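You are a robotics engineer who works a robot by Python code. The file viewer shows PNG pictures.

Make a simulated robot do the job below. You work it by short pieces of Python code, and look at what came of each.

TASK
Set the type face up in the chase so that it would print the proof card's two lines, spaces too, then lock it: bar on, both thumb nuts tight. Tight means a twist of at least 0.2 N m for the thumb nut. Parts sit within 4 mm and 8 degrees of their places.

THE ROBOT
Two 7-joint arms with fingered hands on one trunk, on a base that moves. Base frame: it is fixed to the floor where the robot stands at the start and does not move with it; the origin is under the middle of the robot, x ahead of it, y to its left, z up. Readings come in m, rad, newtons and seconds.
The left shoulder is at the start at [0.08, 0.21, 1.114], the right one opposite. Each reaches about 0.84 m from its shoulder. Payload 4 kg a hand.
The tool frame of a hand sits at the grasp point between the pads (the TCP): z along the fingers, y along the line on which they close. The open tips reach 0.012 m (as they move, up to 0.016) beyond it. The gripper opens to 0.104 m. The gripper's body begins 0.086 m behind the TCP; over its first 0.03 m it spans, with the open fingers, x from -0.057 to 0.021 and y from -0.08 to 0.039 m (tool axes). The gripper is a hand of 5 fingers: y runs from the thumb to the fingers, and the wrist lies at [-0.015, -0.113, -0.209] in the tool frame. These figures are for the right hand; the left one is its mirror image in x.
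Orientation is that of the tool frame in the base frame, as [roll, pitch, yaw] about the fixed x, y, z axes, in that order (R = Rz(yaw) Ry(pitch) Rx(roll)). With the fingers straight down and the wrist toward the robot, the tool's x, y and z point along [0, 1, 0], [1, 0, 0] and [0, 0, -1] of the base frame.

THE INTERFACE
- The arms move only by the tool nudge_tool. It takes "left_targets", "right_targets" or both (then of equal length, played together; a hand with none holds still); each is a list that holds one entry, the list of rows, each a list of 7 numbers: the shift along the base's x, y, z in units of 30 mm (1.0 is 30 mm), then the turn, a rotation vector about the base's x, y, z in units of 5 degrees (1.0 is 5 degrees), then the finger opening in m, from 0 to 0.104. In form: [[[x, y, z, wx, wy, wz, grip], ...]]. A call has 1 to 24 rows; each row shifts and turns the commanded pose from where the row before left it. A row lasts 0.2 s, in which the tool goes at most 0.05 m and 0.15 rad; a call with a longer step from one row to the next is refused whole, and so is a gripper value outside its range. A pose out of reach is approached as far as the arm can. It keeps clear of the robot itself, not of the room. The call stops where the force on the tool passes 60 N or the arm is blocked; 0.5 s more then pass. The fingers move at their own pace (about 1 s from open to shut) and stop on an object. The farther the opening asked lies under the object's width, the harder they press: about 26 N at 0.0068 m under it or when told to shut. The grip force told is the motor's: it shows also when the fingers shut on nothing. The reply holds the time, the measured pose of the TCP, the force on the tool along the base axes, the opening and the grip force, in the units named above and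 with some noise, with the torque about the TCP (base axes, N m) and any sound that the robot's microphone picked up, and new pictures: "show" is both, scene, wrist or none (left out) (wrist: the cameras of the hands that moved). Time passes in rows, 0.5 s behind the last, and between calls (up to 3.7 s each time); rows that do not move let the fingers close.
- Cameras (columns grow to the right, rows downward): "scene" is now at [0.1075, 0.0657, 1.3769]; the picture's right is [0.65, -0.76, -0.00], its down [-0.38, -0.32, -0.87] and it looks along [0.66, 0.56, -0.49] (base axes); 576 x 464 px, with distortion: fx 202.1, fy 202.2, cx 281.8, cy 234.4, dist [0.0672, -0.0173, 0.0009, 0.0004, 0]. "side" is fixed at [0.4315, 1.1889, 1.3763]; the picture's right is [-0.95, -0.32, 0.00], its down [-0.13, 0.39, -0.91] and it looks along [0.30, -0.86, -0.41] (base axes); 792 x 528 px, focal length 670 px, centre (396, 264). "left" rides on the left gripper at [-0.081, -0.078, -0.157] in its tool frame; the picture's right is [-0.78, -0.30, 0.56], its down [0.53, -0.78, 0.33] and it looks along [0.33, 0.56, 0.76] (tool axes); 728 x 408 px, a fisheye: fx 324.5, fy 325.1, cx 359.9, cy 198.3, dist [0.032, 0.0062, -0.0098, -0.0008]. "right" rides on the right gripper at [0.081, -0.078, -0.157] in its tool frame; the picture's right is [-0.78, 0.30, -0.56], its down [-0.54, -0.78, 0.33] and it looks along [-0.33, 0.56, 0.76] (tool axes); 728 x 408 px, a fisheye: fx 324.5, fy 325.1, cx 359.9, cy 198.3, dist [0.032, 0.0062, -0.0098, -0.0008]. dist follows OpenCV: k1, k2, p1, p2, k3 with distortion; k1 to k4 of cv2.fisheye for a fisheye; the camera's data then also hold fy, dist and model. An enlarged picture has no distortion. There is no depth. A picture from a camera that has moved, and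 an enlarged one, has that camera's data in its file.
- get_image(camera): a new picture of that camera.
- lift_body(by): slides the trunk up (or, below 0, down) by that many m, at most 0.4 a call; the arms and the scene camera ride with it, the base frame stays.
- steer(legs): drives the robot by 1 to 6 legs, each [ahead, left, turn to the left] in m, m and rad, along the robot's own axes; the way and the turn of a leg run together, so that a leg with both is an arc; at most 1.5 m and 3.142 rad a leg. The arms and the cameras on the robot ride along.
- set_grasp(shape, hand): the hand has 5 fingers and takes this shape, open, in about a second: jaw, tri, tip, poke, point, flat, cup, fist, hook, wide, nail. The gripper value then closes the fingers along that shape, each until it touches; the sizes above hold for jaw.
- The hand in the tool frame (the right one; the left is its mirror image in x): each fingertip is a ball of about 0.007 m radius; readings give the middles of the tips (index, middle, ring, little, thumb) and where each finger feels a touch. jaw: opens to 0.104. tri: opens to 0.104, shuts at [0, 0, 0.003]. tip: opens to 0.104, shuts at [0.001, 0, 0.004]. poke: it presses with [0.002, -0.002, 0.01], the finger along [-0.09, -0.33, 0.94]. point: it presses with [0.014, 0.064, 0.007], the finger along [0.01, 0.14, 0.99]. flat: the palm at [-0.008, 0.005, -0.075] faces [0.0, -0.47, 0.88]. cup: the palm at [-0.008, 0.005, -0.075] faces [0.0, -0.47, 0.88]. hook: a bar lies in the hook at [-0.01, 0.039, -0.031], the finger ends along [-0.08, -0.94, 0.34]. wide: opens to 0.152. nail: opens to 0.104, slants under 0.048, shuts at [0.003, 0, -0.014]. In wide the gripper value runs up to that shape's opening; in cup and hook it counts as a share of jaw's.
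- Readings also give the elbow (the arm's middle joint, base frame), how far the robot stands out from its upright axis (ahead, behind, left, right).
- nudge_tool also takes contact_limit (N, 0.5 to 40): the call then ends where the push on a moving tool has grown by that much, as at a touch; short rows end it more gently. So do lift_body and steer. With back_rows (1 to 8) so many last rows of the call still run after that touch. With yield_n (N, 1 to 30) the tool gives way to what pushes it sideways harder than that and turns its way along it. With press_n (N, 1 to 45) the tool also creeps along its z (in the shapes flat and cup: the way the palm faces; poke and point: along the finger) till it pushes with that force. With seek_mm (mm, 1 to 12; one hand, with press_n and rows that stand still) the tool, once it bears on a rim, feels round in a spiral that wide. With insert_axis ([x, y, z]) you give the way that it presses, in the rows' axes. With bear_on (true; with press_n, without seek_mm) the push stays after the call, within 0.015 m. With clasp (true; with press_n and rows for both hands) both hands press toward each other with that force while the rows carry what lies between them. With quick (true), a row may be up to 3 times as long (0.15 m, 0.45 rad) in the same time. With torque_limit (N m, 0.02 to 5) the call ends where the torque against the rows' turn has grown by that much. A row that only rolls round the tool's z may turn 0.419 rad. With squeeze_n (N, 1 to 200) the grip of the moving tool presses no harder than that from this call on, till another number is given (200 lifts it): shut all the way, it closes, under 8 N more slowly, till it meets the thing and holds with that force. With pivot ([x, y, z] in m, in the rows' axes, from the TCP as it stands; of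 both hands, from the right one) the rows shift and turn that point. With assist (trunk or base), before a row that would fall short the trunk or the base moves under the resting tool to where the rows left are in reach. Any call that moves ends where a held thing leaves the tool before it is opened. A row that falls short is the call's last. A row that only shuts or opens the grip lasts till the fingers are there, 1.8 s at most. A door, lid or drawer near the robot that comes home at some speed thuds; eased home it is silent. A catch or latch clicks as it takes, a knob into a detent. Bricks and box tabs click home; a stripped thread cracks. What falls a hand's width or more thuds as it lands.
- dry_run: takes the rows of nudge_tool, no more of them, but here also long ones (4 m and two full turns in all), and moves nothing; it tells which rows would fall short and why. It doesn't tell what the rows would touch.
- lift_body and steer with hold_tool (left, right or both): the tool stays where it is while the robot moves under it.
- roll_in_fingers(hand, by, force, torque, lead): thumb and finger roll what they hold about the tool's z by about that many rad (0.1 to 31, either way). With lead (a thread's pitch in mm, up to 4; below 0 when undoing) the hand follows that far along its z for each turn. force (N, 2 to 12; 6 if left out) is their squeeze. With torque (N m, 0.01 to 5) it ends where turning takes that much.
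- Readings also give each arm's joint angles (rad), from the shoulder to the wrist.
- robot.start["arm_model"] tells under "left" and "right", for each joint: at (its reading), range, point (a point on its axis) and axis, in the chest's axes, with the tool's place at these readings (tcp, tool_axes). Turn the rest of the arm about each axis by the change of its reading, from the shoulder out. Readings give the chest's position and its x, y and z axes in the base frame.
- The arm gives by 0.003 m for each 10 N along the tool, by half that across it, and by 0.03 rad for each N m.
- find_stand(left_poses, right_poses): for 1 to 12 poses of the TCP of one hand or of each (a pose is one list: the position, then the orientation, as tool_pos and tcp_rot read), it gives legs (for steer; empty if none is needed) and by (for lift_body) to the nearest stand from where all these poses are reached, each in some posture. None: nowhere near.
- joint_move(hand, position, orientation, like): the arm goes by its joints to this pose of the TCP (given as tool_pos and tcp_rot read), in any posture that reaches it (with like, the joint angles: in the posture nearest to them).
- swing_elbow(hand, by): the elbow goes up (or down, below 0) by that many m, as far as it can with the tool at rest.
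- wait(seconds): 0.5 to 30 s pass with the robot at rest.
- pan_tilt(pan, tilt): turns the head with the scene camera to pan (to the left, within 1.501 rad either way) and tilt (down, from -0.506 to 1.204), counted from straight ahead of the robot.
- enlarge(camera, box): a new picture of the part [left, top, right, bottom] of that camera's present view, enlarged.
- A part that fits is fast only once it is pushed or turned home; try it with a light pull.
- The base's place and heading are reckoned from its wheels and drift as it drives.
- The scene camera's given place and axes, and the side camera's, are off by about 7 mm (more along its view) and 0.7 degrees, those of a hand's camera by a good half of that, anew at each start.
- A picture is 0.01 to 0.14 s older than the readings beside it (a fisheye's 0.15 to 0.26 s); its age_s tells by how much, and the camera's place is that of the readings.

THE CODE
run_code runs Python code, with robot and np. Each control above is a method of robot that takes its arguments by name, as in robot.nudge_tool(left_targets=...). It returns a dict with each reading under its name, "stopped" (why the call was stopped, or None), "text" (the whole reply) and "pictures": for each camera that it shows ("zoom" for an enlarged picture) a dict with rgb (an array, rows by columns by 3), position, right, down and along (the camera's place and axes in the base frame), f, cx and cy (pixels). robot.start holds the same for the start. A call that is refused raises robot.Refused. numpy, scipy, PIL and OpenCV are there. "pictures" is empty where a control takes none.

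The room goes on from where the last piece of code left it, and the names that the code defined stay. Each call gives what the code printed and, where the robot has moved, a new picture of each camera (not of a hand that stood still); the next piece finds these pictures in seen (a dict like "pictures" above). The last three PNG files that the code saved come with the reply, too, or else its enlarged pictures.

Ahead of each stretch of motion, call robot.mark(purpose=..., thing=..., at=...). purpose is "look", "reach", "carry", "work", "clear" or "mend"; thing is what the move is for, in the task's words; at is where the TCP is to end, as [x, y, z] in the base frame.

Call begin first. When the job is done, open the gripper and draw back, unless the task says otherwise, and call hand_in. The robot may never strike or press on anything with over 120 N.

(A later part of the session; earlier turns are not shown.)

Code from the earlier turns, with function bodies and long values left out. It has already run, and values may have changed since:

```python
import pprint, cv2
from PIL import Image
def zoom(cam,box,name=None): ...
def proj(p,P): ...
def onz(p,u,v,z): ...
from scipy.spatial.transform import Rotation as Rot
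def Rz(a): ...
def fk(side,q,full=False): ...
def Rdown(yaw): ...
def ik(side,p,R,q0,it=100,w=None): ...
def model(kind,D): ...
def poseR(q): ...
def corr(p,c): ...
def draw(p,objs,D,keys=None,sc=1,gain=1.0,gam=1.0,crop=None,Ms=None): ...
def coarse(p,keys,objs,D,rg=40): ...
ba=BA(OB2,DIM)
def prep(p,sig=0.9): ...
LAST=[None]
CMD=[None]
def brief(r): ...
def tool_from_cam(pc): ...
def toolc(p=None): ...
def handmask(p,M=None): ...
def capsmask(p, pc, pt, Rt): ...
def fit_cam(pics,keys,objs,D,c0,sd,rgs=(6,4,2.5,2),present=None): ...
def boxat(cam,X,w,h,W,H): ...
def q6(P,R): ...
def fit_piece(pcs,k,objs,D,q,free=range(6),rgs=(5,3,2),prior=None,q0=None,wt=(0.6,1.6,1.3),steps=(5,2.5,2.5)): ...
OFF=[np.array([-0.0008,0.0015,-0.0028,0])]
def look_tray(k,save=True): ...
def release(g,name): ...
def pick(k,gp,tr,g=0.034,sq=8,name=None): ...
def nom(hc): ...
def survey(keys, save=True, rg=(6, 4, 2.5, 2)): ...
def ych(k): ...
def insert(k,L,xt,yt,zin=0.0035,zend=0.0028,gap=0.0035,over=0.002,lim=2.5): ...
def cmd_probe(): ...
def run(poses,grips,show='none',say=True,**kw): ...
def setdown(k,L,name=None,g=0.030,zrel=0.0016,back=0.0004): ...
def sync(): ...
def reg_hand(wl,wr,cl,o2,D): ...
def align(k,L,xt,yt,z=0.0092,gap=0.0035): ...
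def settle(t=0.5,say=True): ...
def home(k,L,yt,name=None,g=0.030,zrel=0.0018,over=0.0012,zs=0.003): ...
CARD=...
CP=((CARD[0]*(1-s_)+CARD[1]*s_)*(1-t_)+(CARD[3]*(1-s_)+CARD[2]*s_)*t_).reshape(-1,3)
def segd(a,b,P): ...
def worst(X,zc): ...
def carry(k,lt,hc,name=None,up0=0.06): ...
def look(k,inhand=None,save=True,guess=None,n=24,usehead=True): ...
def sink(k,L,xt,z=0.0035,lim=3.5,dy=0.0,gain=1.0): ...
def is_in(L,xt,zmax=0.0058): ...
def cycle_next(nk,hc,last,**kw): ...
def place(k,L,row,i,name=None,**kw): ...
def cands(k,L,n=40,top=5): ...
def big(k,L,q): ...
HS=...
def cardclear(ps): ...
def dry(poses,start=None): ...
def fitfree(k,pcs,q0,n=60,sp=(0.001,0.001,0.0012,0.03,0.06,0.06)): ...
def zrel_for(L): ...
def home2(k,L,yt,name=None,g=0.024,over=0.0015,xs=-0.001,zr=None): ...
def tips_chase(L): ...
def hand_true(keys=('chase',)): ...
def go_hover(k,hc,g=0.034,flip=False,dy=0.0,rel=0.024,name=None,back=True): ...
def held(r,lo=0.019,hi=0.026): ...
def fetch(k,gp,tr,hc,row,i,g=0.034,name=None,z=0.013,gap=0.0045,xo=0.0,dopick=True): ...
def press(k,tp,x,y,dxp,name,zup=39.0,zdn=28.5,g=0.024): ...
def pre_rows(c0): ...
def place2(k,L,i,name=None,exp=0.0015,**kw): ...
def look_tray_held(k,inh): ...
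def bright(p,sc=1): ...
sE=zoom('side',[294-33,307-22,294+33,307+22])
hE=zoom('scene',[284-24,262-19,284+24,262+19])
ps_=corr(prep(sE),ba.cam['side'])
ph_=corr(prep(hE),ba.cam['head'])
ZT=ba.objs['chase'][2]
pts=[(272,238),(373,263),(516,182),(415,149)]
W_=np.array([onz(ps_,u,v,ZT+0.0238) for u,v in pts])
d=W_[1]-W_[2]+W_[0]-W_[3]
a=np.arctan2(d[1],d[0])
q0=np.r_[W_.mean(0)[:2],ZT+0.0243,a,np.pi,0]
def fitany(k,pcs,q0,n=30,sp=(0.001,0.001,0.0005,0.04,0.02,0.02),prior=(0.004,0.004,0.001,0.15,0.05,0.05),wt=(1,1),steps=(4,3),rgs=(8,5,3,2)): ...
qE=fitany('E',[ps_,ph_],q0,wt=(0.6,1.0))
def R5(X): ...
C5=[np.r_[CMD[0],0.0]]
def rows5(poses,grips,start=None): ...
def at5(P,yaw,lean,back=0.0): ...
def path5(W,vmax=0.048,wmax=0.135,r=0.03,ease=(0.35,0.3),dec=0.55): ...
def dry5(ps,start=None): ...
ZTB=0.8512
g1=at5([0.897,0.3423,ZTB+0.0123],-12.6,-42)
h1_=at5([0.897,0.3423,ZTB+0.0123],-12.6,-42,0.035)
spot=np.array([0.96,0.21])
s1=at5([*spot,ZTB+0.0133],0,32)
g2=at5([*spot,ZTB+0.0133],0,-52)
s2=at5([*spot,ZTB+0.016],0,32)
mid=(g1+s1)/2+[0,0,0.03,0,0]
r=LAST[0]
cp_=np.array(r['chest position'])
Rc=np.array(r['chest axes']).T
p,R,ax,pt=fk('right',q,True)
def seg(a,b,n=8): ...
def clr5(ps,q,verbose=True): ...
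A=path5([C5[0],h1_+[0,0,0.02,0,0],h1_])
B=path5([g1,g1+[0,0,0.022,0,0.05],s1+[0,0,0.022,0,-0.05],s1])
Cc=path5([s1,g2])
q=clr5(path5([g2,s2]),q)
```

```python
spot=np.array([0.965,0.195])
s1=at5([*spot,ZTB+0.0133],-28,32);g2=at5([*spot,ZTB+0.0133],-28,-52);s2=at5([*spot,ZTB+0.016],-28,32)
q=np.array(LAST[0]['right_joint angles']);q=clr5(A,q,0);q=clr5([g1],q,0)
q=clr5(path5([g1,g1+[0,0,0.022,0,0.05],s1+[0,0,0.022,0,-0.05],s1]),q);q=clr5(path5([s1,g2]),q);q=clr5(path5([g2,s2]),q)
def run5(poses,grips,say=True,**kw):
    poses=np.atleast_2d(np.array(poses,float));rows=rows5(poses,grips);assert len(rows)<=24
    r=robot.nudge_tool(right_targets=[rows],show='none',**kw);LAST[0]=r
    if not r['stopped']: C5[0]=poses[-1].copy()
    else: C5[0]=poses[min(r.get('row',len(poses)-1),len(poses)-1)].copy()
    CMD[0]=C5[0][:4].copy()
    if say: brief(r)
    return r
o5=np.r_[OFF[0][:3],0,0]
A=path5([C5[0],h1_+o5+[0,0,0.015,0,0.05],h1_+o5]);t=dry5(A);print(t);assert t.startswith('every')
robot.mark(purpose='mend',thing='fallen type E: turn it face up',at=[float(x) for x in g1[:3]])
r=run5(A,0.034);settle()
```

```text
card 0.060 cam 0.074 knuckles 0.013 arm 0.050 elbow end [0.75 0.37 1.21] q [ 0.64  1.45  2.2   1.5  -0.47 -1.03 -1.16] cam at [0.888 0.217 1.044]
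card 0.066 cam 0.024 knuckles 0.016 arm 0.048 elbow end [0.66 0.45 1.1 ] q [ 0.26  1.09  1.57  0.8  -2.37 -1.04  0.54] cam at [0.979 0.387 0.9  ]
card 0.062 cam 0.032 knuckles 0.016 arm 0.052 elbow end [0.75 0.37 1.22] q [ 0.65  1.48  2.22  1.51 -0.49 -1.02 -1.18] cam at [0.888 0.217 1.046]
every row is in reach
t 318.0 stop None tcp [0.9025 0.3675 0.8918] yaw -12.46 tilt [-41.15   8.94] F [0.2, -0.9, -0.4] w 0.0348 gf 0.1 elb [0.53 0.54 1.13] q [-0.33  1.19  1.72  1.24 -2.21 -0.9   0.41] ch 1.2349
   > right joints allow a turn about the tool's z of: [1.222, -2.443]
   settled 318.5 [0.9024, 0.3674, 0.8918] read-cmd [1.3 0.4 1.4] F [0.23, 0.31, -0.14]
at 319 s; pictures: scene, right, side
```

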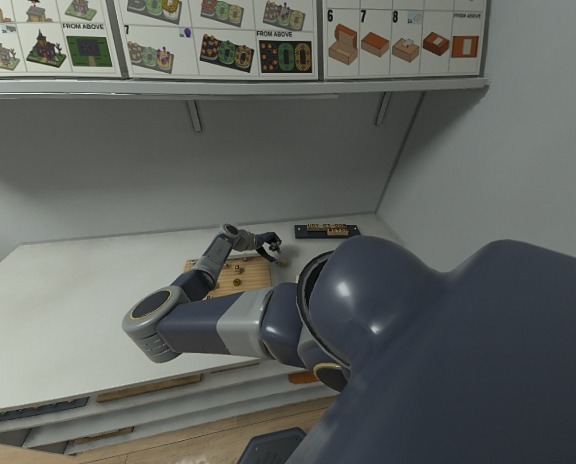

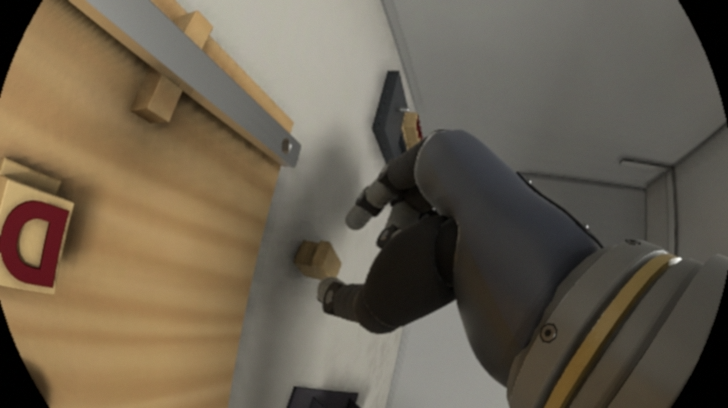

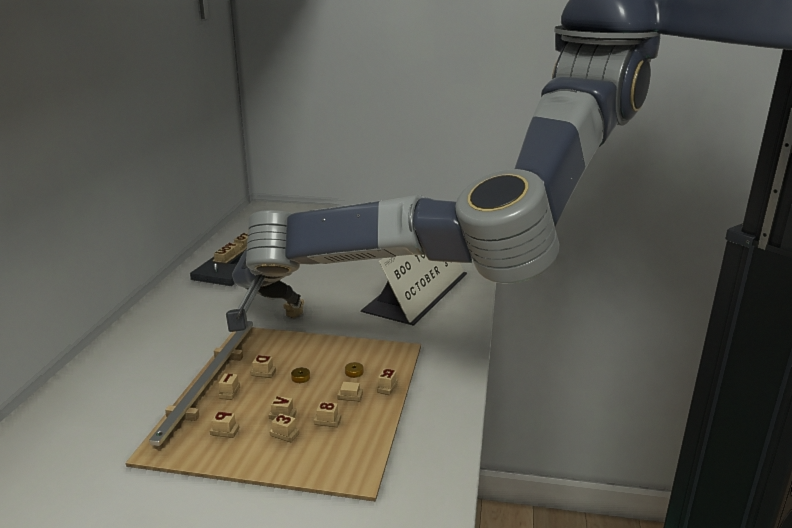

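```python
qE=np.array([0.897,0.3423,0.8750,np.radians(77.4),np.pi,0])
raw=robot.get_image(camera='right')['pictures']['right']
cl=handmask(prep(zoom('right',[270,215,360,305])));wd=handmask(prep(zoom('right',[110,20,350,300])))
ob={'E':qE,'bar':ba.objs['bar'],'tray':ba.objs['tray']}
c=ba.cam['hand'].copy();d,sc=coarse(corr(cl,c),['E'],ob,ba.D,rg=30);print(d,sc);c[:2]-=d/cl['f']*0.22
c,info=fit_cam([cl,wd],['E','bar','tray'],ob,ba.D,c,[0.002]*3+[0.004]*3,rgs=(8,6,4,2.5,2));print(info,np.round(c-ba.cam['hand'],4))
pt,Rt=tool_from_cam(corr(raw,c));print('true-cmd',np.round((pt-C5[0][:3])*1000,2),np.round(np.degrees(Rot.from_matrix(Rt@R5(C5[0]).T).as_rotvec()),2))
Image.fromarray(np.hstack([draw(corr(cl,c),ob,ba.D,keys=['E'],gain=1.6,gam=0.7),cv2.resize(draw(corr(wd,c),ob,ba.D,gain=1.3,gam=0.7),(int(wd['rgb'].shape[1]*cl['rgb'].shape[0]/wd['rgb'].shape[0]),cl['rgb'].shape[0]))])).save('a.png')
print('to go',np.round((g1[:3]-pt)*1000,1))
```

```text
[-2  1] 0.013876475943603141
{'n': 308, 'inl': 0.84, 'med': 0.26} [ 0.0013 -0.0027 -0.0003 -0.0116 -0.0037  0.0023]
true-cmd [1.96 2.11 2.91] [-0.01  0.11 -0.48]
to go [ -5.6 -24.5 -27.1]
at 319 s; pictures: a.png
```

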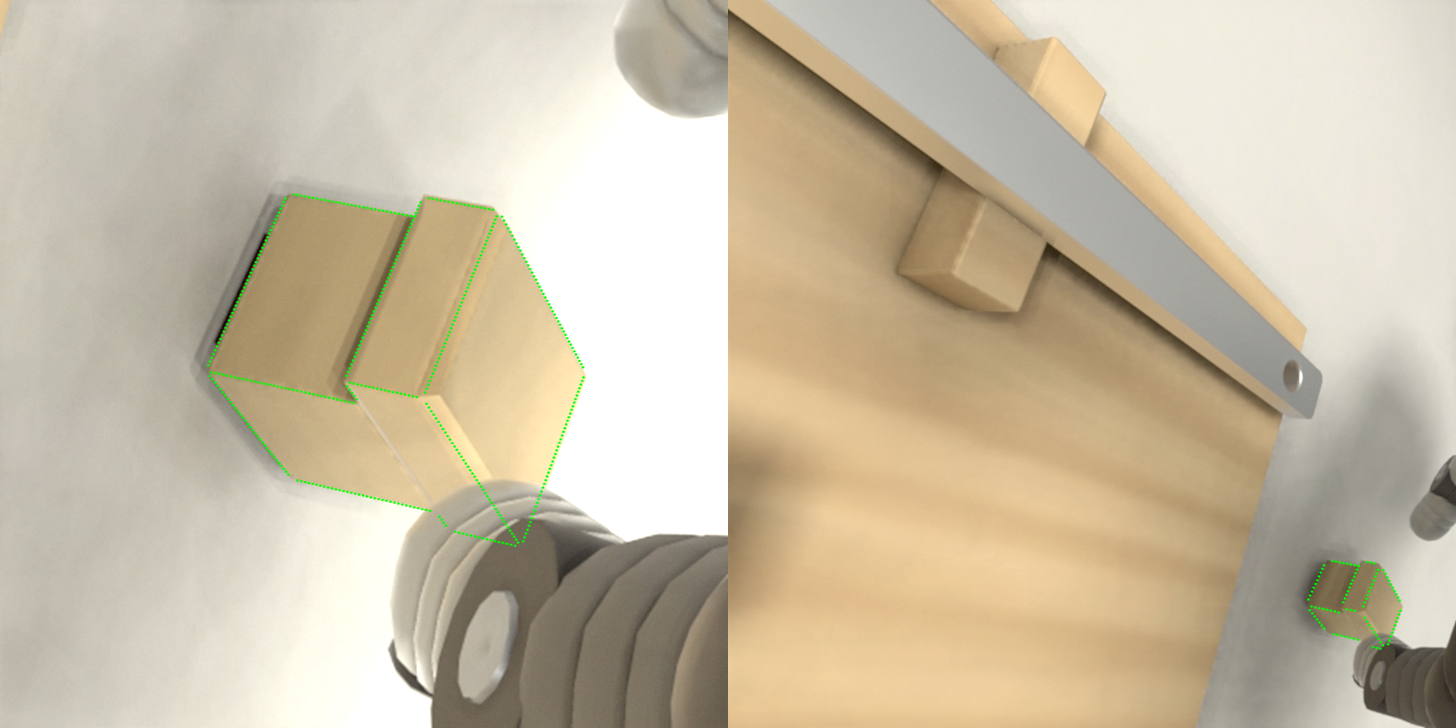

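```python
O5=C5[0][:3]-pt;tg=g1.copy();tg[:3]+=O5;tg[1]+=0.0005;c0=C5[0].copy()
ps=[c0+(tg-c0)*t for t in(0.25,0.6,0.87,1,1)]
r=run5(ps,[0.034]*4+[0.0],squeeze_n=8);settle();print(LAST[0].get('right_touch'),LAST[0]['right_fingertips'])
def tipsdraw(im,pc,pt,Rt):
    for f in np.array(LAST[0]['right_fingertips'])[[0,4]]:
        u,v=proj(pc,pt+Rt@f)[0];cv2.circle(im,(int(u),int(v)),4,(255,0,0),-1)
    return im
cl=zoom('right',[290,190,400,300]);hd=zoom('scene',[284-24,262-19,284+24,262+19])
Image.fromarray(np.hstack([cv2.resize(bright(cl),(461,461)),bright(hd)])).save('a.png')
```

```text
t 320.9 stop None tcp [0.898  0.3428 0.8639] yaw -12.46 tilt [-41.15   8.94] F [-0.9, -0.3, 0.1] w 0.0143 gf 8.1 elb [0.53 0.53 1.11] q [-0.33  1.14  1.77  1.27 -2.18 -0.83  0.42] ch 1.2348
   > right_touch: [[0.0007, 0.0069, 0.0045], -, -, -, [-0.0001, -0.0115, 0.0031]]
   > right joints allow a turn about the tool's z of: [1.222, -2.443]
   settled 321.4 [0.898, 0.3427, 0.8638] read-cmd [ 2.4 -0.3  0.5] F [-0.03, 0.2, 0.14]
[[0.0005, 0.0081, 0.0044], None, None, None, [0.0, -0.01, 0.0031]] [[0.0006, 0.0127, 0.0041], [-0.0082, -0.0029, -0.0544], [-0.0251, -0.0071, -0.0611], [-0.0361, -0.0087, -0.0669], [-0.0004, -0.0161, 0.0026]]
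at 321 s; pictures: scene, right, side, a.png
```

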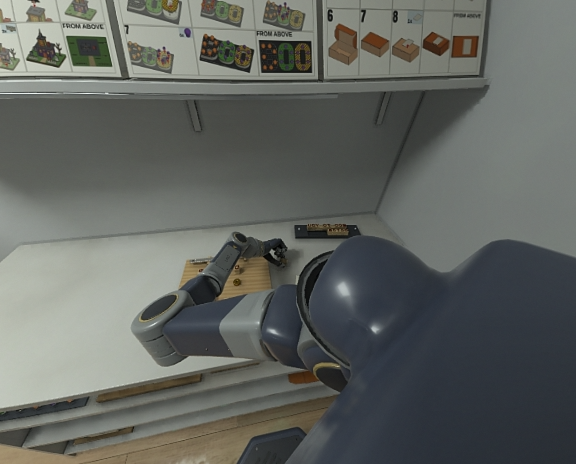

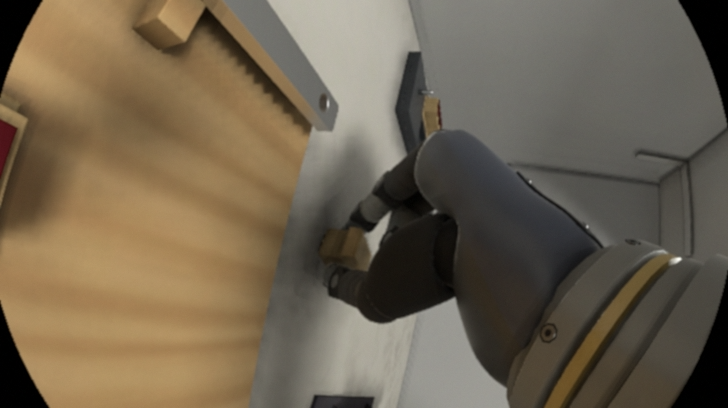

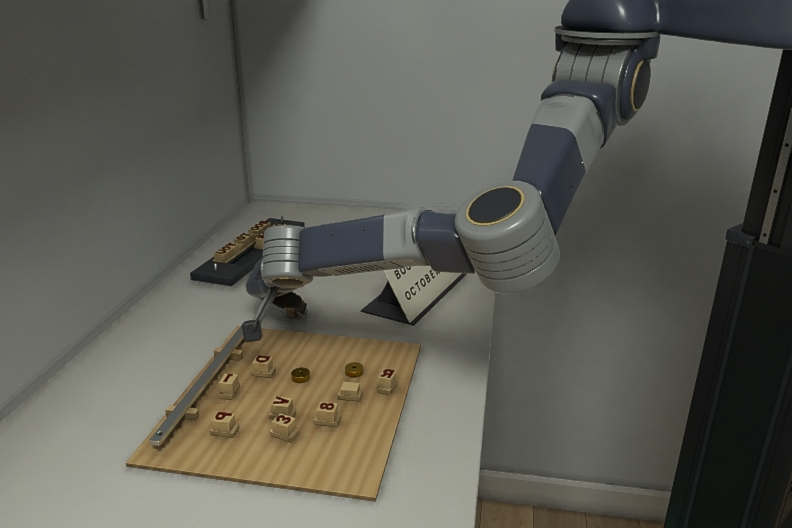

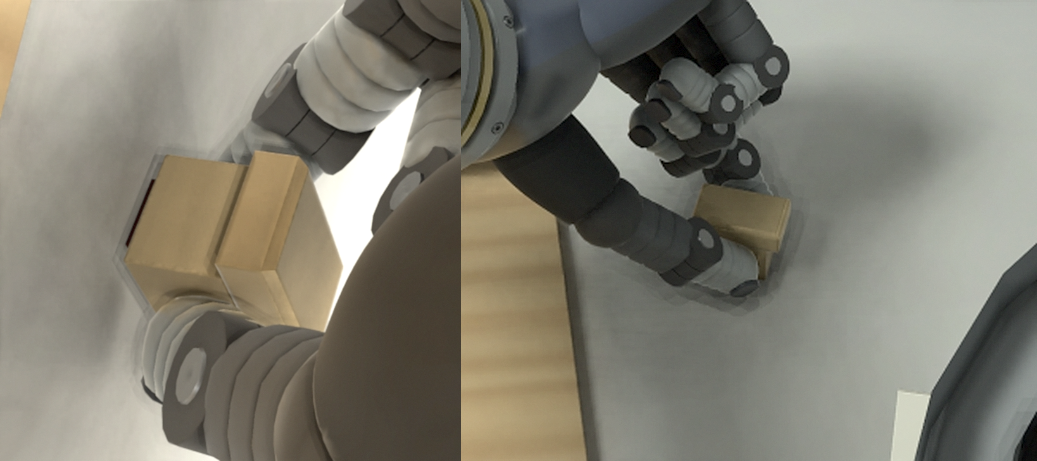

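```python
O5b=np.array([-0.0015,0.0,-0.001,0,0])
hs1=s1+O5b+[0,0,0.008,0,0];c0=C5[0].copy()
B=path5([c0,c0+[0,0,0.024,0,0.03],hs1+[0,0,0.02,0,-0.04],hs1],r=0.02,ease=(0.2,0.22));t=dry5(B);print(len(B),t);assert t.startswith('every')
robot.mark(purpose='mend',thing='fallen type E: turn it face up',at=[float(x) for x in s1[:3]])
r=run5(B,0.0);settle();print(LAST[0].get('right_touch'))
def views(X,w=66):
    sd=zoom('side',boxat('side',X,w*1.0,w*2/3,792,528));hd=zoom('scene',boxat('head',X,48,38,576,464));cl=zoom('right',[280,180,400,300])
    f=lambda p:cv2.resize(bright(p),(int(p['rgb'].shape[1]*400/p['rgb'].shape[0]),400),interpolation=cv2.INTER_AREA)
    Image.fromarray(np.hstack([f(sd),f(hd),f(cl)])).save('a.png');return sd,hd,cl
sd,hd,cl=views(np.r_[spot,ZTB+0.018])
```

```text
14 every row is in reach
t 324.8 stop None tcp [0.9641 0.1936 0.873 ] yaw -28.09 tilt [ 28.   -15.19] F [0.4, 0.0, 0.4] w 0.0127 gf 8.5 elb [0.75 0.38 1.21] q [ 0.62  1.46  2.17  1.52 -0.48 -1.05 -1.14] ch 1.2344
   > right_touch: [[0.0008, 0.008, 0.0041], -, -, -, [0.0003, -0.0098, 0.0028]]
   > right joints allow a turn about the tool's z of: [0.698, -2.269]
   settled 325.3 [0.9638, 0.1929, 0.8744] read-cmd [ 1.2 -0.4 -0.2] F [-0.3, -0.17, 0.39]
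[[0.0014, 0.0075, 0.0046], None, None, None, [0.0006, -0.0103, 0.003]]
at 325 s; pictures: scene, right, side, a.png
```

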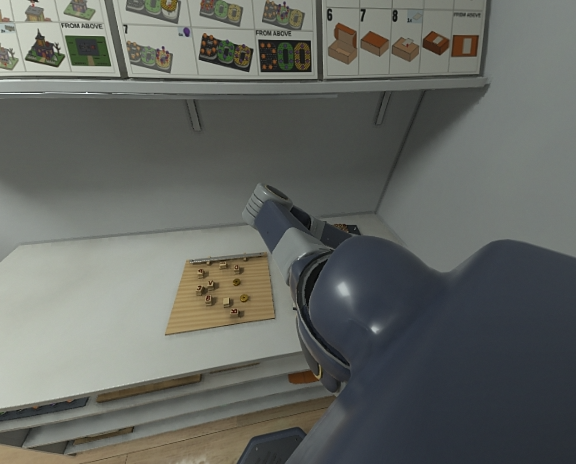

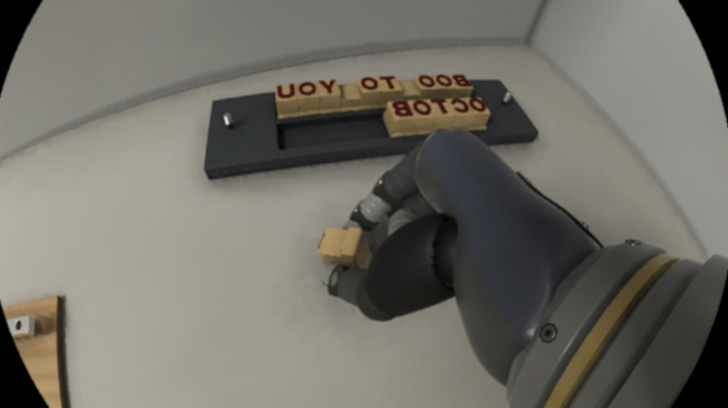

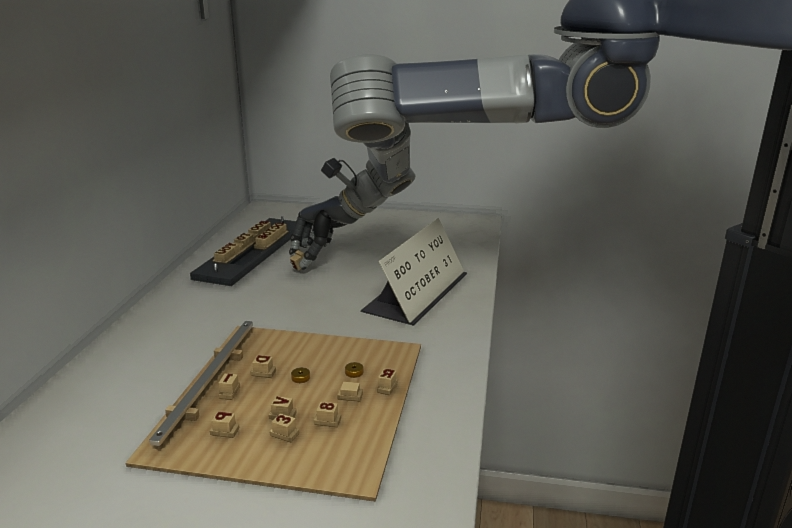

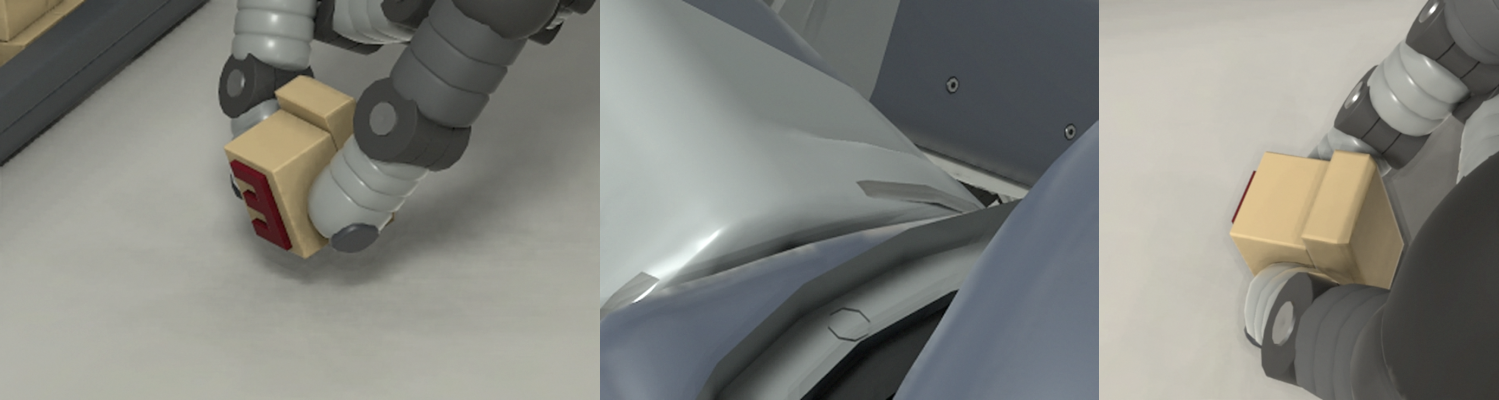

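```python
def fit_held(k,q0,cams=('hand','side'),prior=(0.004,0.004,0.004,0.12,0.12,0.12),sp=(0.0012,0.0012,0.0012,0.04,0.04,0.04)):
    raw=robot.get_image(camera='right')['pictures']['right'];pt,Rt=toolc(raw)
    sd=prep(zoom('side',boxat('side',q0[:3],132,88,792,528)));capsmask(sd,corr(sd,ba.cam['side']),pt,Rt)
    cl=handmask(prep(zoom('right',[280,190,400,310])))
    pcs=[corr(cl,ba.cam['hand']),corr(sd,ba.cam['side'])]
    q=fitany(k,pcs,q0,n=24,sp=sp,prior=prior,wt=(0.6,1.6),steps=(5,2.5),rgs=(7,4,3,2))
    u,v=proj(pcs[1],q[:3])[0];u=np.clip(u,110,680);v=np.clip(v,94,434)
    a=cv2.resize(draw(pcs[0],{k:q},ba.D,gain=1.25,gam=0.75),(480,480),interpolation=cv2.INTER_AREA);b=draw(pcs[1],{k:q},ba.D,gain=1.3,gam=0.75,sc=3,crop=[u-110,v-93.4,u+110,v+93.4])
    Image.fromarray(np.hstack([a,cv2.resize(b,(566,480))])).save('look.png')
    return q,pt,Rt
Rin=R5(g1).T@poseR(qE);pin=(qE[:3]-g1[:3])@R5(g1)+[0,-0.0012,0]
pt,Rt=toolc(robot.get_image(camera='right')['pictures']['right'])
qq,pt,Rt=fit_held('E',q6(pt+Rt@pin,Rt@Rin))
Ec=model('type',ba.D)[0].reshape(-1,3);low=(Ec@poseR(qq).T+qq[:3])[:,2].min();print('lowest',low-ZTB,'axis z',np.round(poseR(qq)[:,2],3),'pinch in piece',np.round((pt+Rt@[0,-0.001,0.0036]-qq[:3])@poseR(qq)*1000,1),'true-cmd',np.round((pt-C5[0][:3])*1000,1))
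```

```text
[0.96   0.1844 0.8782] [ 62.6 179.1 -73.2] 134.9 [(67, 46), (82, 80)]
[0.9587 0.1851 0.8782] [ 61.1 181.1 -73.1] 131.1 [(149, 100), (66, 58)]
[0.9594 0.185  0.8765] [ 60.  182.5 -73.4] 106.3 [(146, 96), (55, 44)]
lowest 0.010078335736553035 axis z [ 0.455  0.843 -0.288] pinch in piece [-2.1 -1.1 12.8] true-cmd [ 2.  -0.3  1.1]
at 325 s; pictures: look.png
```

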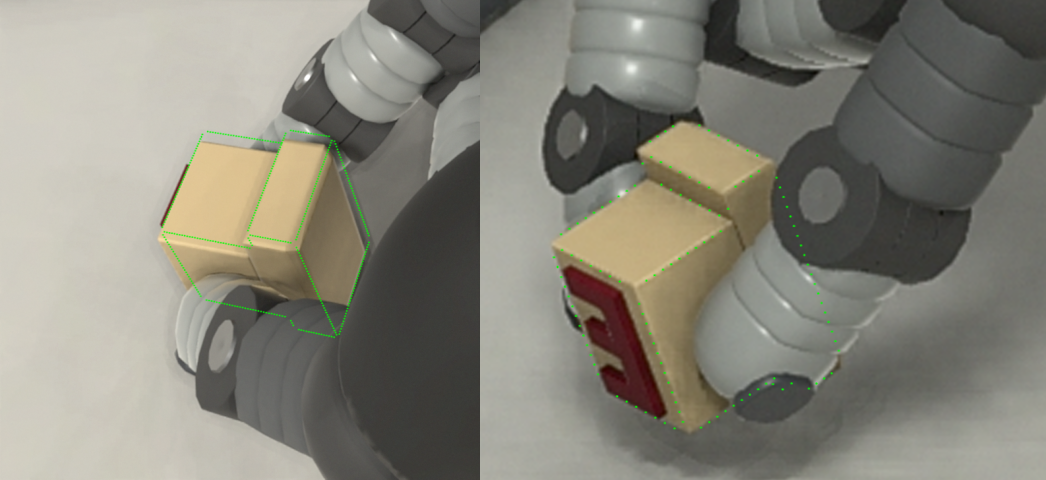

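```python
c0=C5[0].copy();ps=[c0+[0,0,-0.0092*t,0,0] for t in(0.35,0.65,0.85,1)]
r=run5(ps,0.0,contact_limit=2.5);print(r['text'].split('\n')[0:2] if r['stopped'] else '')
assert not r['stopped']
c0=C5[0].copy();Pc=c0[:3]+R5(c0)[:,2]*0.0036
h2=at5(Pc+[0,0,0.004],-28,-52)
ps=[c0]+[at5(Pc+[0,0,0.005*min(1,3*t)-0.001*t],-28,32-84*t) for t in path5([[0,0,0,0,0],[0,0,0,0,np.radians(84)]])[:,4]/np.radians(84)]
t=dry5(ps);print(len(ps),t);assert t.startswith('every')
r=run5(ps,0.036);settle();sd,hd,cl=views(np.r_[spot,ZTB+0.014])
```

```text
t 326.6 stop None tcp [0.9633 0.1928 0.8651] yaw -28.09 tilt [ 27.8  -15.08] F [-0.1, -0.5, -0.2] w 0.0127 gf 8.3 elb [0.75 0.37 1.21] q [ 0.64  1.44  2.19  1.5  -0.46 -1.03 -1.16] ch 1.2364
   > right_touch: [[0.0017, 0.008, 0.0045], -, -, -, [0.0011, -0.0102, 0.0036]]
   > right joints allow a turn about the tool's z of: [0.698, -2.094]

15 every row is in reach
t 331.0 stop None tcp [0.9659 0.1963 0.8681] yaw -27.73 tilt [-46.13  23.93] F [-0.1, 0.3, 0.9] w 0.0353 gf 0.1 elb [0.66 0.45 1.09] q [ 0.25  1.08  1.54  0.83 -2.32 -1.04  0.51] ch 1.2352
   > right joints allow a turn about the tool's z of: [0.524, -1.745]
   settled 331.5 [0.9659, 0.1964, 0.8681] read-cmd [ 1.1 -1.1 -0.4] F [0.3, -0.08, 0.05]
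at 332 s; pictures: scene, right, side, a.png
```

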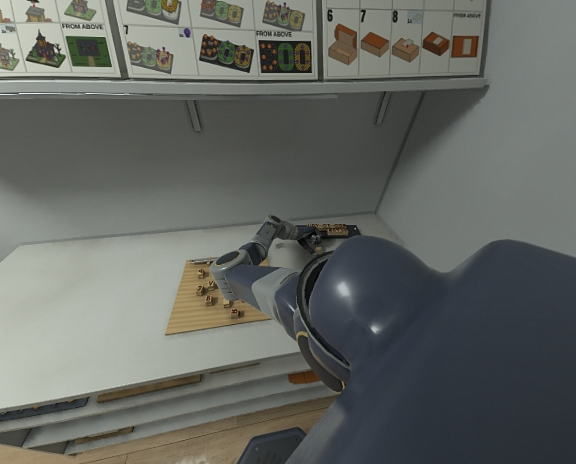

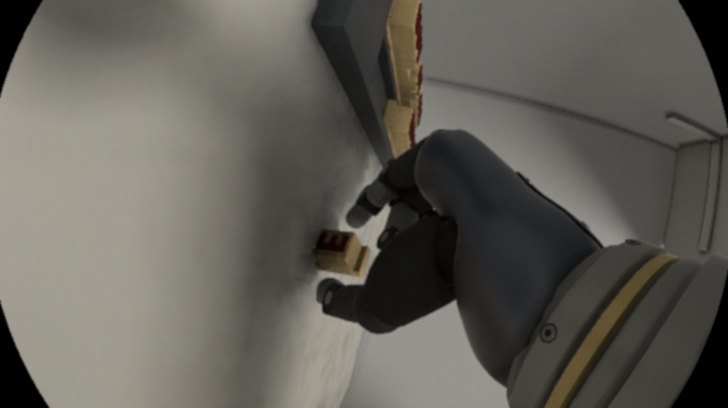

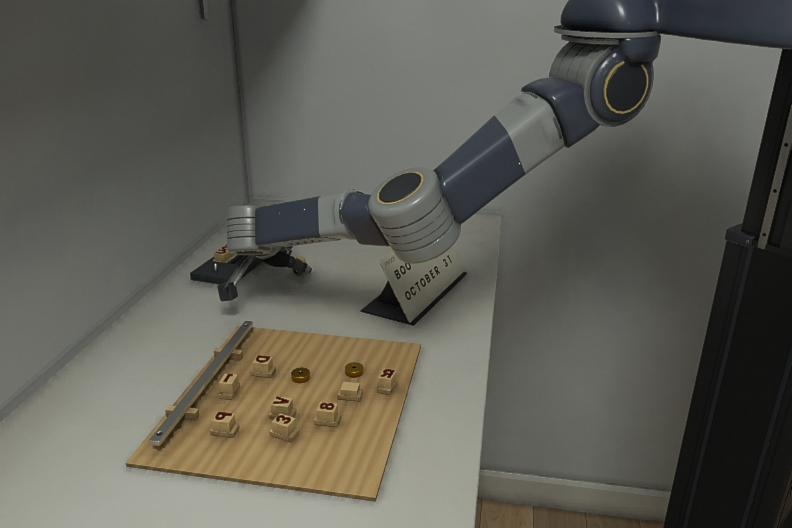

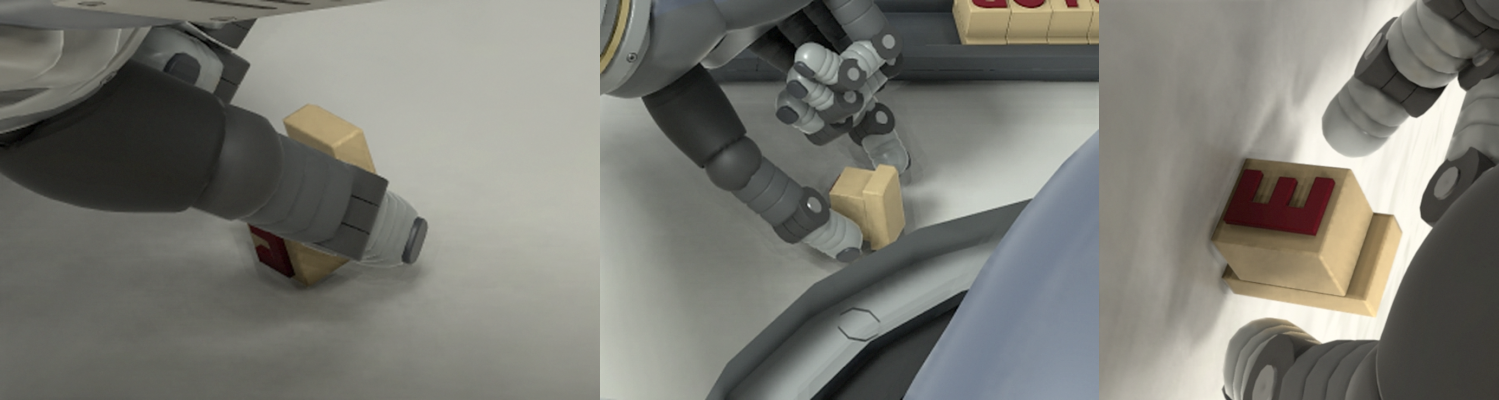

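```python
raw=robot.get_image(camera='right')['pictures']['right'];pt,Rt=toolc(raw)
cl=handmask(prep(zoom('right',[280,190,400,310])))
hd=prep(zoom('scene',[282,210,378,287]));capsmask(hd,corr(hd,ba.cam['head']),pt,Rt)
pcs=[corr(cl,ba.cam['hand'])]
q0=qq.copy();q0[2]-=0.0092;q0[5]=np.radians(-75);q0[4]=np.pi
d,sc=coarse(pcs[0],['E'],{'E':q0},ba.D,rg=40);print(d,sc)
q0[:3]+=(pcs[0]['right']*d[0]+pcs[0]['down']*d[1])/cl['f']*0.19
q2=fitany('E',pcs,q0,n=30,prior=(0.003,0.003,0.003,0.06,0.02,0.02),sp=(0.001,0.001,0.001,0.03,0,0),wt=(1,),steps=(4,),rgs=(9,5,3,2))
print('pinch in piece',np.round((pt+Rt@[0,-0.001,0.0036]-q2[:3])@poseR(q2)*1000,1),'true-cmd',np.round((pt-C5[0][:3])*1000,1),'lowest',(Ec@poseR(q2).T+q2[:3])[:,2].min()-ZTB)
Image.fromarray(cv2.resize(draw(pcs[0],{'E':q2},ba.D,gain=1.25,gam=0.75),(560,560),interpolation=cv2.INTER_AREA)).save('look.png')
print(np.round(poseR(q2),2))
```

```text
[-17  -8] 0.014175527223151067
[0.9601 0.1834 0.8673] [ 62.6 179.5 -73.5] 201.5 [(286, 242)]
[0.9601 0.1834 0.8673] [ 62.4 179.6 -73.5] 200.9 [(286, 235)]
[0.9601 0.1834 0.8673] [ 62.4 179.6 -73.5] 200.9 [(286, 236)]
pinch in piece [ 3.9 -0.3 13.5] true-cmd [3.7 0.5 0.9] lowest -0.0007659658537904068
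[[ 0.13  0.88  0.45]
 [ 0.25 -0.47  0.85]
 [ 0.96  0.   -0.28]]
at 332 s; pictures: look.png
```

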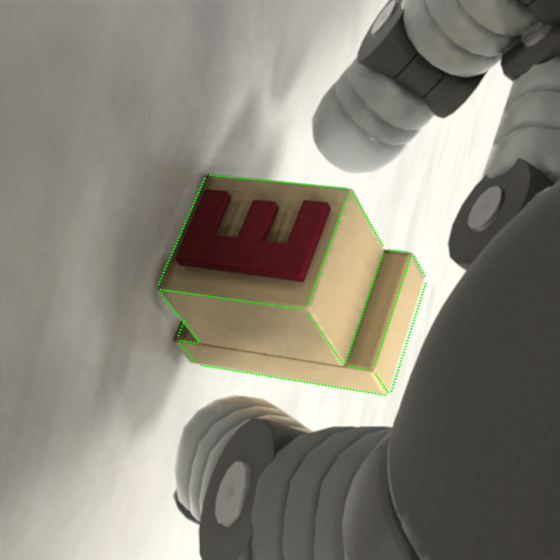

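```python
c0=C5[0].copy();c1=c0+[0,0,-0.003,0,0]
robot.mark(purpose='mend',thing='fallen type E: turn it face up',at=[float(x) for x in at5([*spot,ZTB+0.016],12,33)[:3]])
r=run5([c0+[0,0,-0.002,0,0],c1,c1],[0.030,0.030,0.0],squeeze_n=8);t=r.get('right_touch');print(t)
assert held(r,0.015,0.022)
hs2=at5([*spot,ZTB+0.0175+0.006],12,33)+O5b
B=path5([c1,c1+[0,0,0.02,0.03,0.08],hs2+[0,0,0.012,-0.03,-0.08],hs2],r=0.02,ease=(0.2,0.22));t=dry5(B);print(len(B),t);assert t.startswith('every')
clr5(B,np.array(r['right_joint angles']))
Rin=R5(c1).T@poseR(q2);pin=(q2[:3]-(pt+[0,0,-0.003]))@Rt
r=run5(B,0.0);settle();print(LAST[0].get('right_touch'))
pt,Rt=toolc(robot.get_image(camera='right')['pictures']['right'])
qq,pt,Rt=fit_held('E',q6(pt+Rt@pin,Rt@Rin))
low=(Ec@poseR(qq).T+qq[:3])[:,2].min();print('lowest',low-ZTB,'axis z',np.round(poseR(qq)[:,2],3),'pinch in piece',np.round((pt+Rt@[0,-0.001,0.0036]-qq[:3])@poseR(qq)*1000,1),'true-cmd',np.round((pt-C5[0][:3])*1000,1))
```

```text
t 334.3 stop None tcp [0.967  0.1979 0.8647] yaw -27.71 tilt [-46.13  23.8 ] F [0.7, 0.2, 0.8] w 0.0127 gf 7.6 elb [0.65 0.45 1.09] q [ 0.25  1.07  1.53  0.82 -2.32 -1.03  0.52] ch 1.2352
   > right_touch: [[0.001, 0.0082, 0.0048], -, -, -, [-0.0001, -0.0102, 0.0035]]
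   > right joints allow a turn about the tool's z of: [0.524, -1.745]
[[0.001, 0.0082, 0.0048], None, None, None, [-0.0001, -0.0102, 0.0035]]
16 every row is in reach
card 0.113 cam 0.034 knuckles 0.021 arm 0.055 elbow end [0.77 0.26 1.22] q [ 1.02  1.47  2.22  1.02 -1.03 -1.37 -1.38] cam at [0.891 0.16  1.053]
t 339.8 stop None tcp [0.9635 0.1947 0.8773] yaw 11.67 tilt [32.3   6.79] F [0.8, -0.3, 0.1] w 0.0136 gf 8.2 elb [0.66 0.25 1.01] q [ 1.08  0.76  0.74  1.03  0.36 -1.62 -0.7 ] ch 1.2368
   > right_touch: [[0.0014, 0.0084, 0.0034], -, -, -, [0.0003, -0.0102, 0.0031]]
   > right joints allow a turn about the tool's z of: [2.269, -0.873]
   settled 340.3 [0.9632, 0.1942, 0.8768] read-cmd [-0.7  1.1  0.1] F [-0.05, -0.05, -0.26]
[[0.0015, 0.0086, 0.0037], None, None, None, [0.0011, -0.0098, 0.0031]]
[0.9633 0.1911 0.8642] [-75.6  -2.2 -19.7] 246.9 [(176, 122), (152, 126)]
[0.9635 0.1907 0.8645] [-75.9  -1.8 -20.9] 242.3 [(174, 107), (152, 140)]
[0.9633 0.1911 0.8643] [-75.8  -2.1 -20. ] 240.7 [(176, 111), (152, 131)]
lowest 0.007624801274089821 axis z [-0.047  0.336  0.941] pinch in piece [-0.2  0.1 12.8] true-cmd [0.3 0.8 2.5]
at 340 s; pictures: scene, right, side, look.png
```

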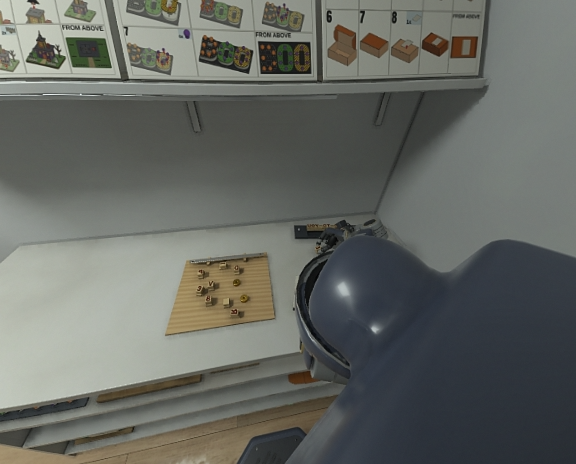

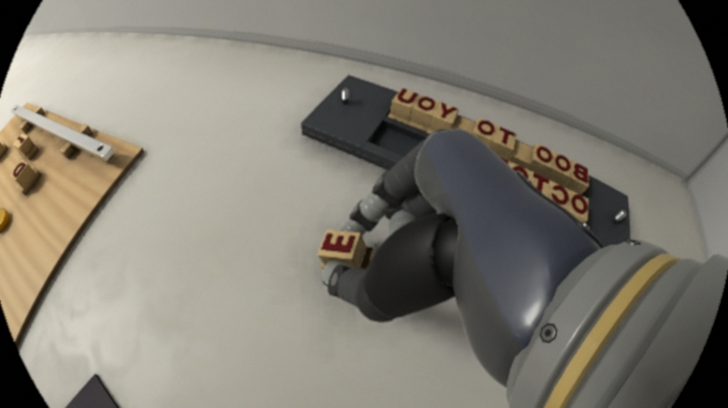

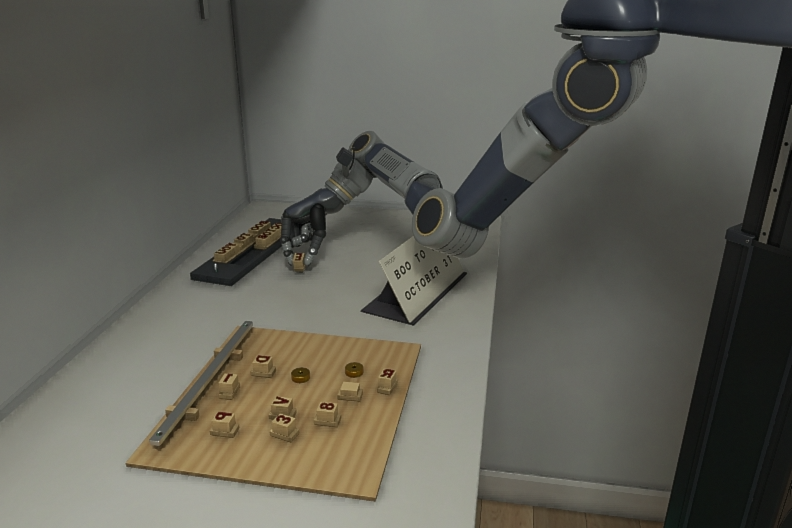

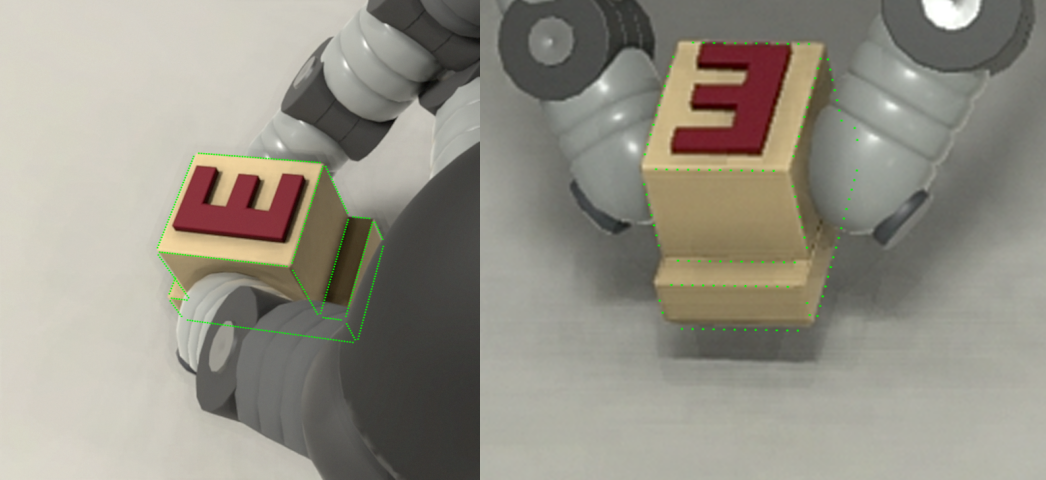

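```python
robot.mark(purpose='mend',thing='fallen type E: elbow clear of the proof card',at=[float(x) for x in C5[0][:3]])
r=robot.swing_elbow(hand='right',by=0.12);LAST[0]=r;brief(r);print(r.get('right_touch'))
```

```text
t 341.9 stop None tcp [0.9636 0.1942 0.8769] yaw 11.68 tilt [32.32  6.65] F [0.5, -0.2, 0.3] w 0.0136 gf 8.0 elb [0.74 0.3  1.12] q [ 0.89  1.18  1.68  1.03 -0.48 -1.59 -1.15] ch 1.2358
   > right_touch: [[0.0007, 0.0081, 0.0037], -, -, -, [0.0006, -0.0097, 0.0028]]
[[0.0007, 0.0081, 0.0037], None, None, None, [0.0006, -0.0097, 0.0028]]
at 342 s; pictures: scene, side
```

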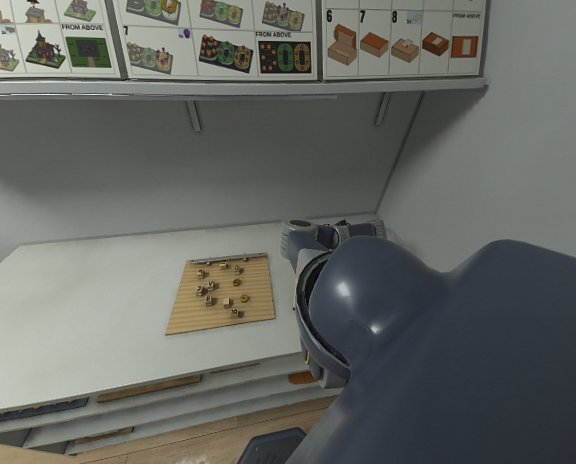

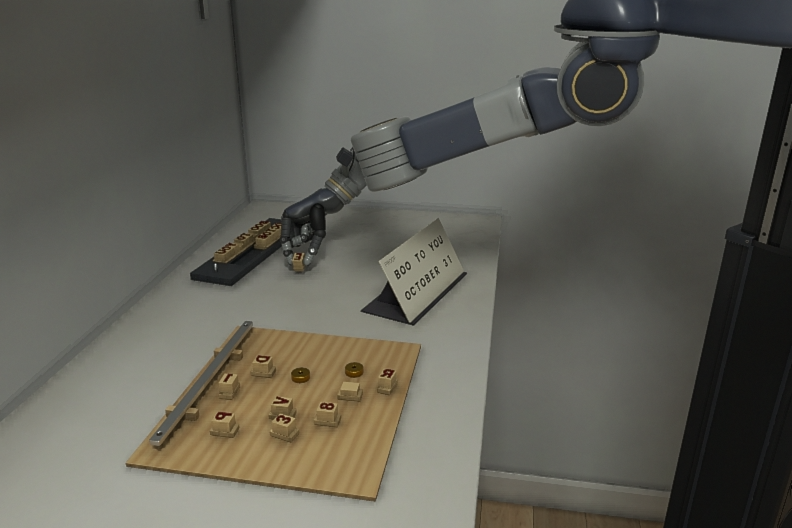

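```python
robot.mark(purpose='mend',thing='fallen type E: set it down face up',at=[float(x) for x in C5[0][:3]-[0,0,0.008]])
c0=C5[0].copy();ps=[c0+[0,0,-0.0082*t,0,0] for t in(0.35,0.65,0.85,1)]
r=run5(ps,0.0,contact_limit=2.5);assert not r['stopped']
c0=C5[0].copy();ba.objs['E']=np.array([0.9635,0.1903,0.8518,np.radians(-75.6)])
hov=np.r_[0.9635-0.001,0.1903,0.8518+0.041-0.002,np.radians(-75.6),0]
B=np.vstack([c0,path5([c0,c0+[0,0,0.032,0,-0.12],hov+[0,0,0.008,0.15,0.02],hov],r=0.02,ease=(0.25,0.3))]);t=dry5(B);print(len(B),t);assert t.startswith('every')
clr5(B,np.array(r['right_joint angles']))
robot.mark(purpose='reach',thing='type E',at=[0.9635,0.1903,0.877])
r=run5(B,0.034);settle();sd,hd,cl=views(ba.objs['E'][:3]+[0,0,0.015])
```

```text
t 343.0 stop None tcp [0.9645 0.1939 0.8702] yaw 11.77 tilt [32.16  6.62] F [-0.4, -0.8, 1.0] w 0.0136 gf 7.4 elb [0.74 0.3  1.12] q [ 0.9   1.16  1.67  1.01 -0.47 -1.57 -1.15] ch 1.2358
   > right_touch: [[0.0013, 0.0083, 0.0043], -, -, -, [0.0012, -0.0097, 0.0027]]
   > right joints allow a turn about the tool's z of: [2.269, -0.873]
17 every row is in reach
card 0.094 cam 0.169 knuckles 0.013 arm 0.050 elbow end [0.67 0.46 1.14] q [ 0.26  1.25  1.63  1.2  -1.83 -0.98  0.99] cam at [1.022 0.286 1.048]
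t 347.6 stop None tcp [0.9628 0.1908 0.8905] yaw -75.50 tilt [-0.46  0.06] F [0.4, 0.0, 0.4] w 0.034 gf 0.0 elb [0.67 0.47 1.14] q [ 0.26  1.25  1.64  1.21 -1.84 -0.98  0.99] ch 1.2366
   > right joints allow a turn about the tool's z of: [1.222, -0.524]
   settled 348.1 [0.9632, 0.1908, 0.8903] read-cmd [ 0.7  0.5 -0.5] F [0.13, -0.05, -0.11]
at 348 s; pictures: scene, right, side, a.png
```

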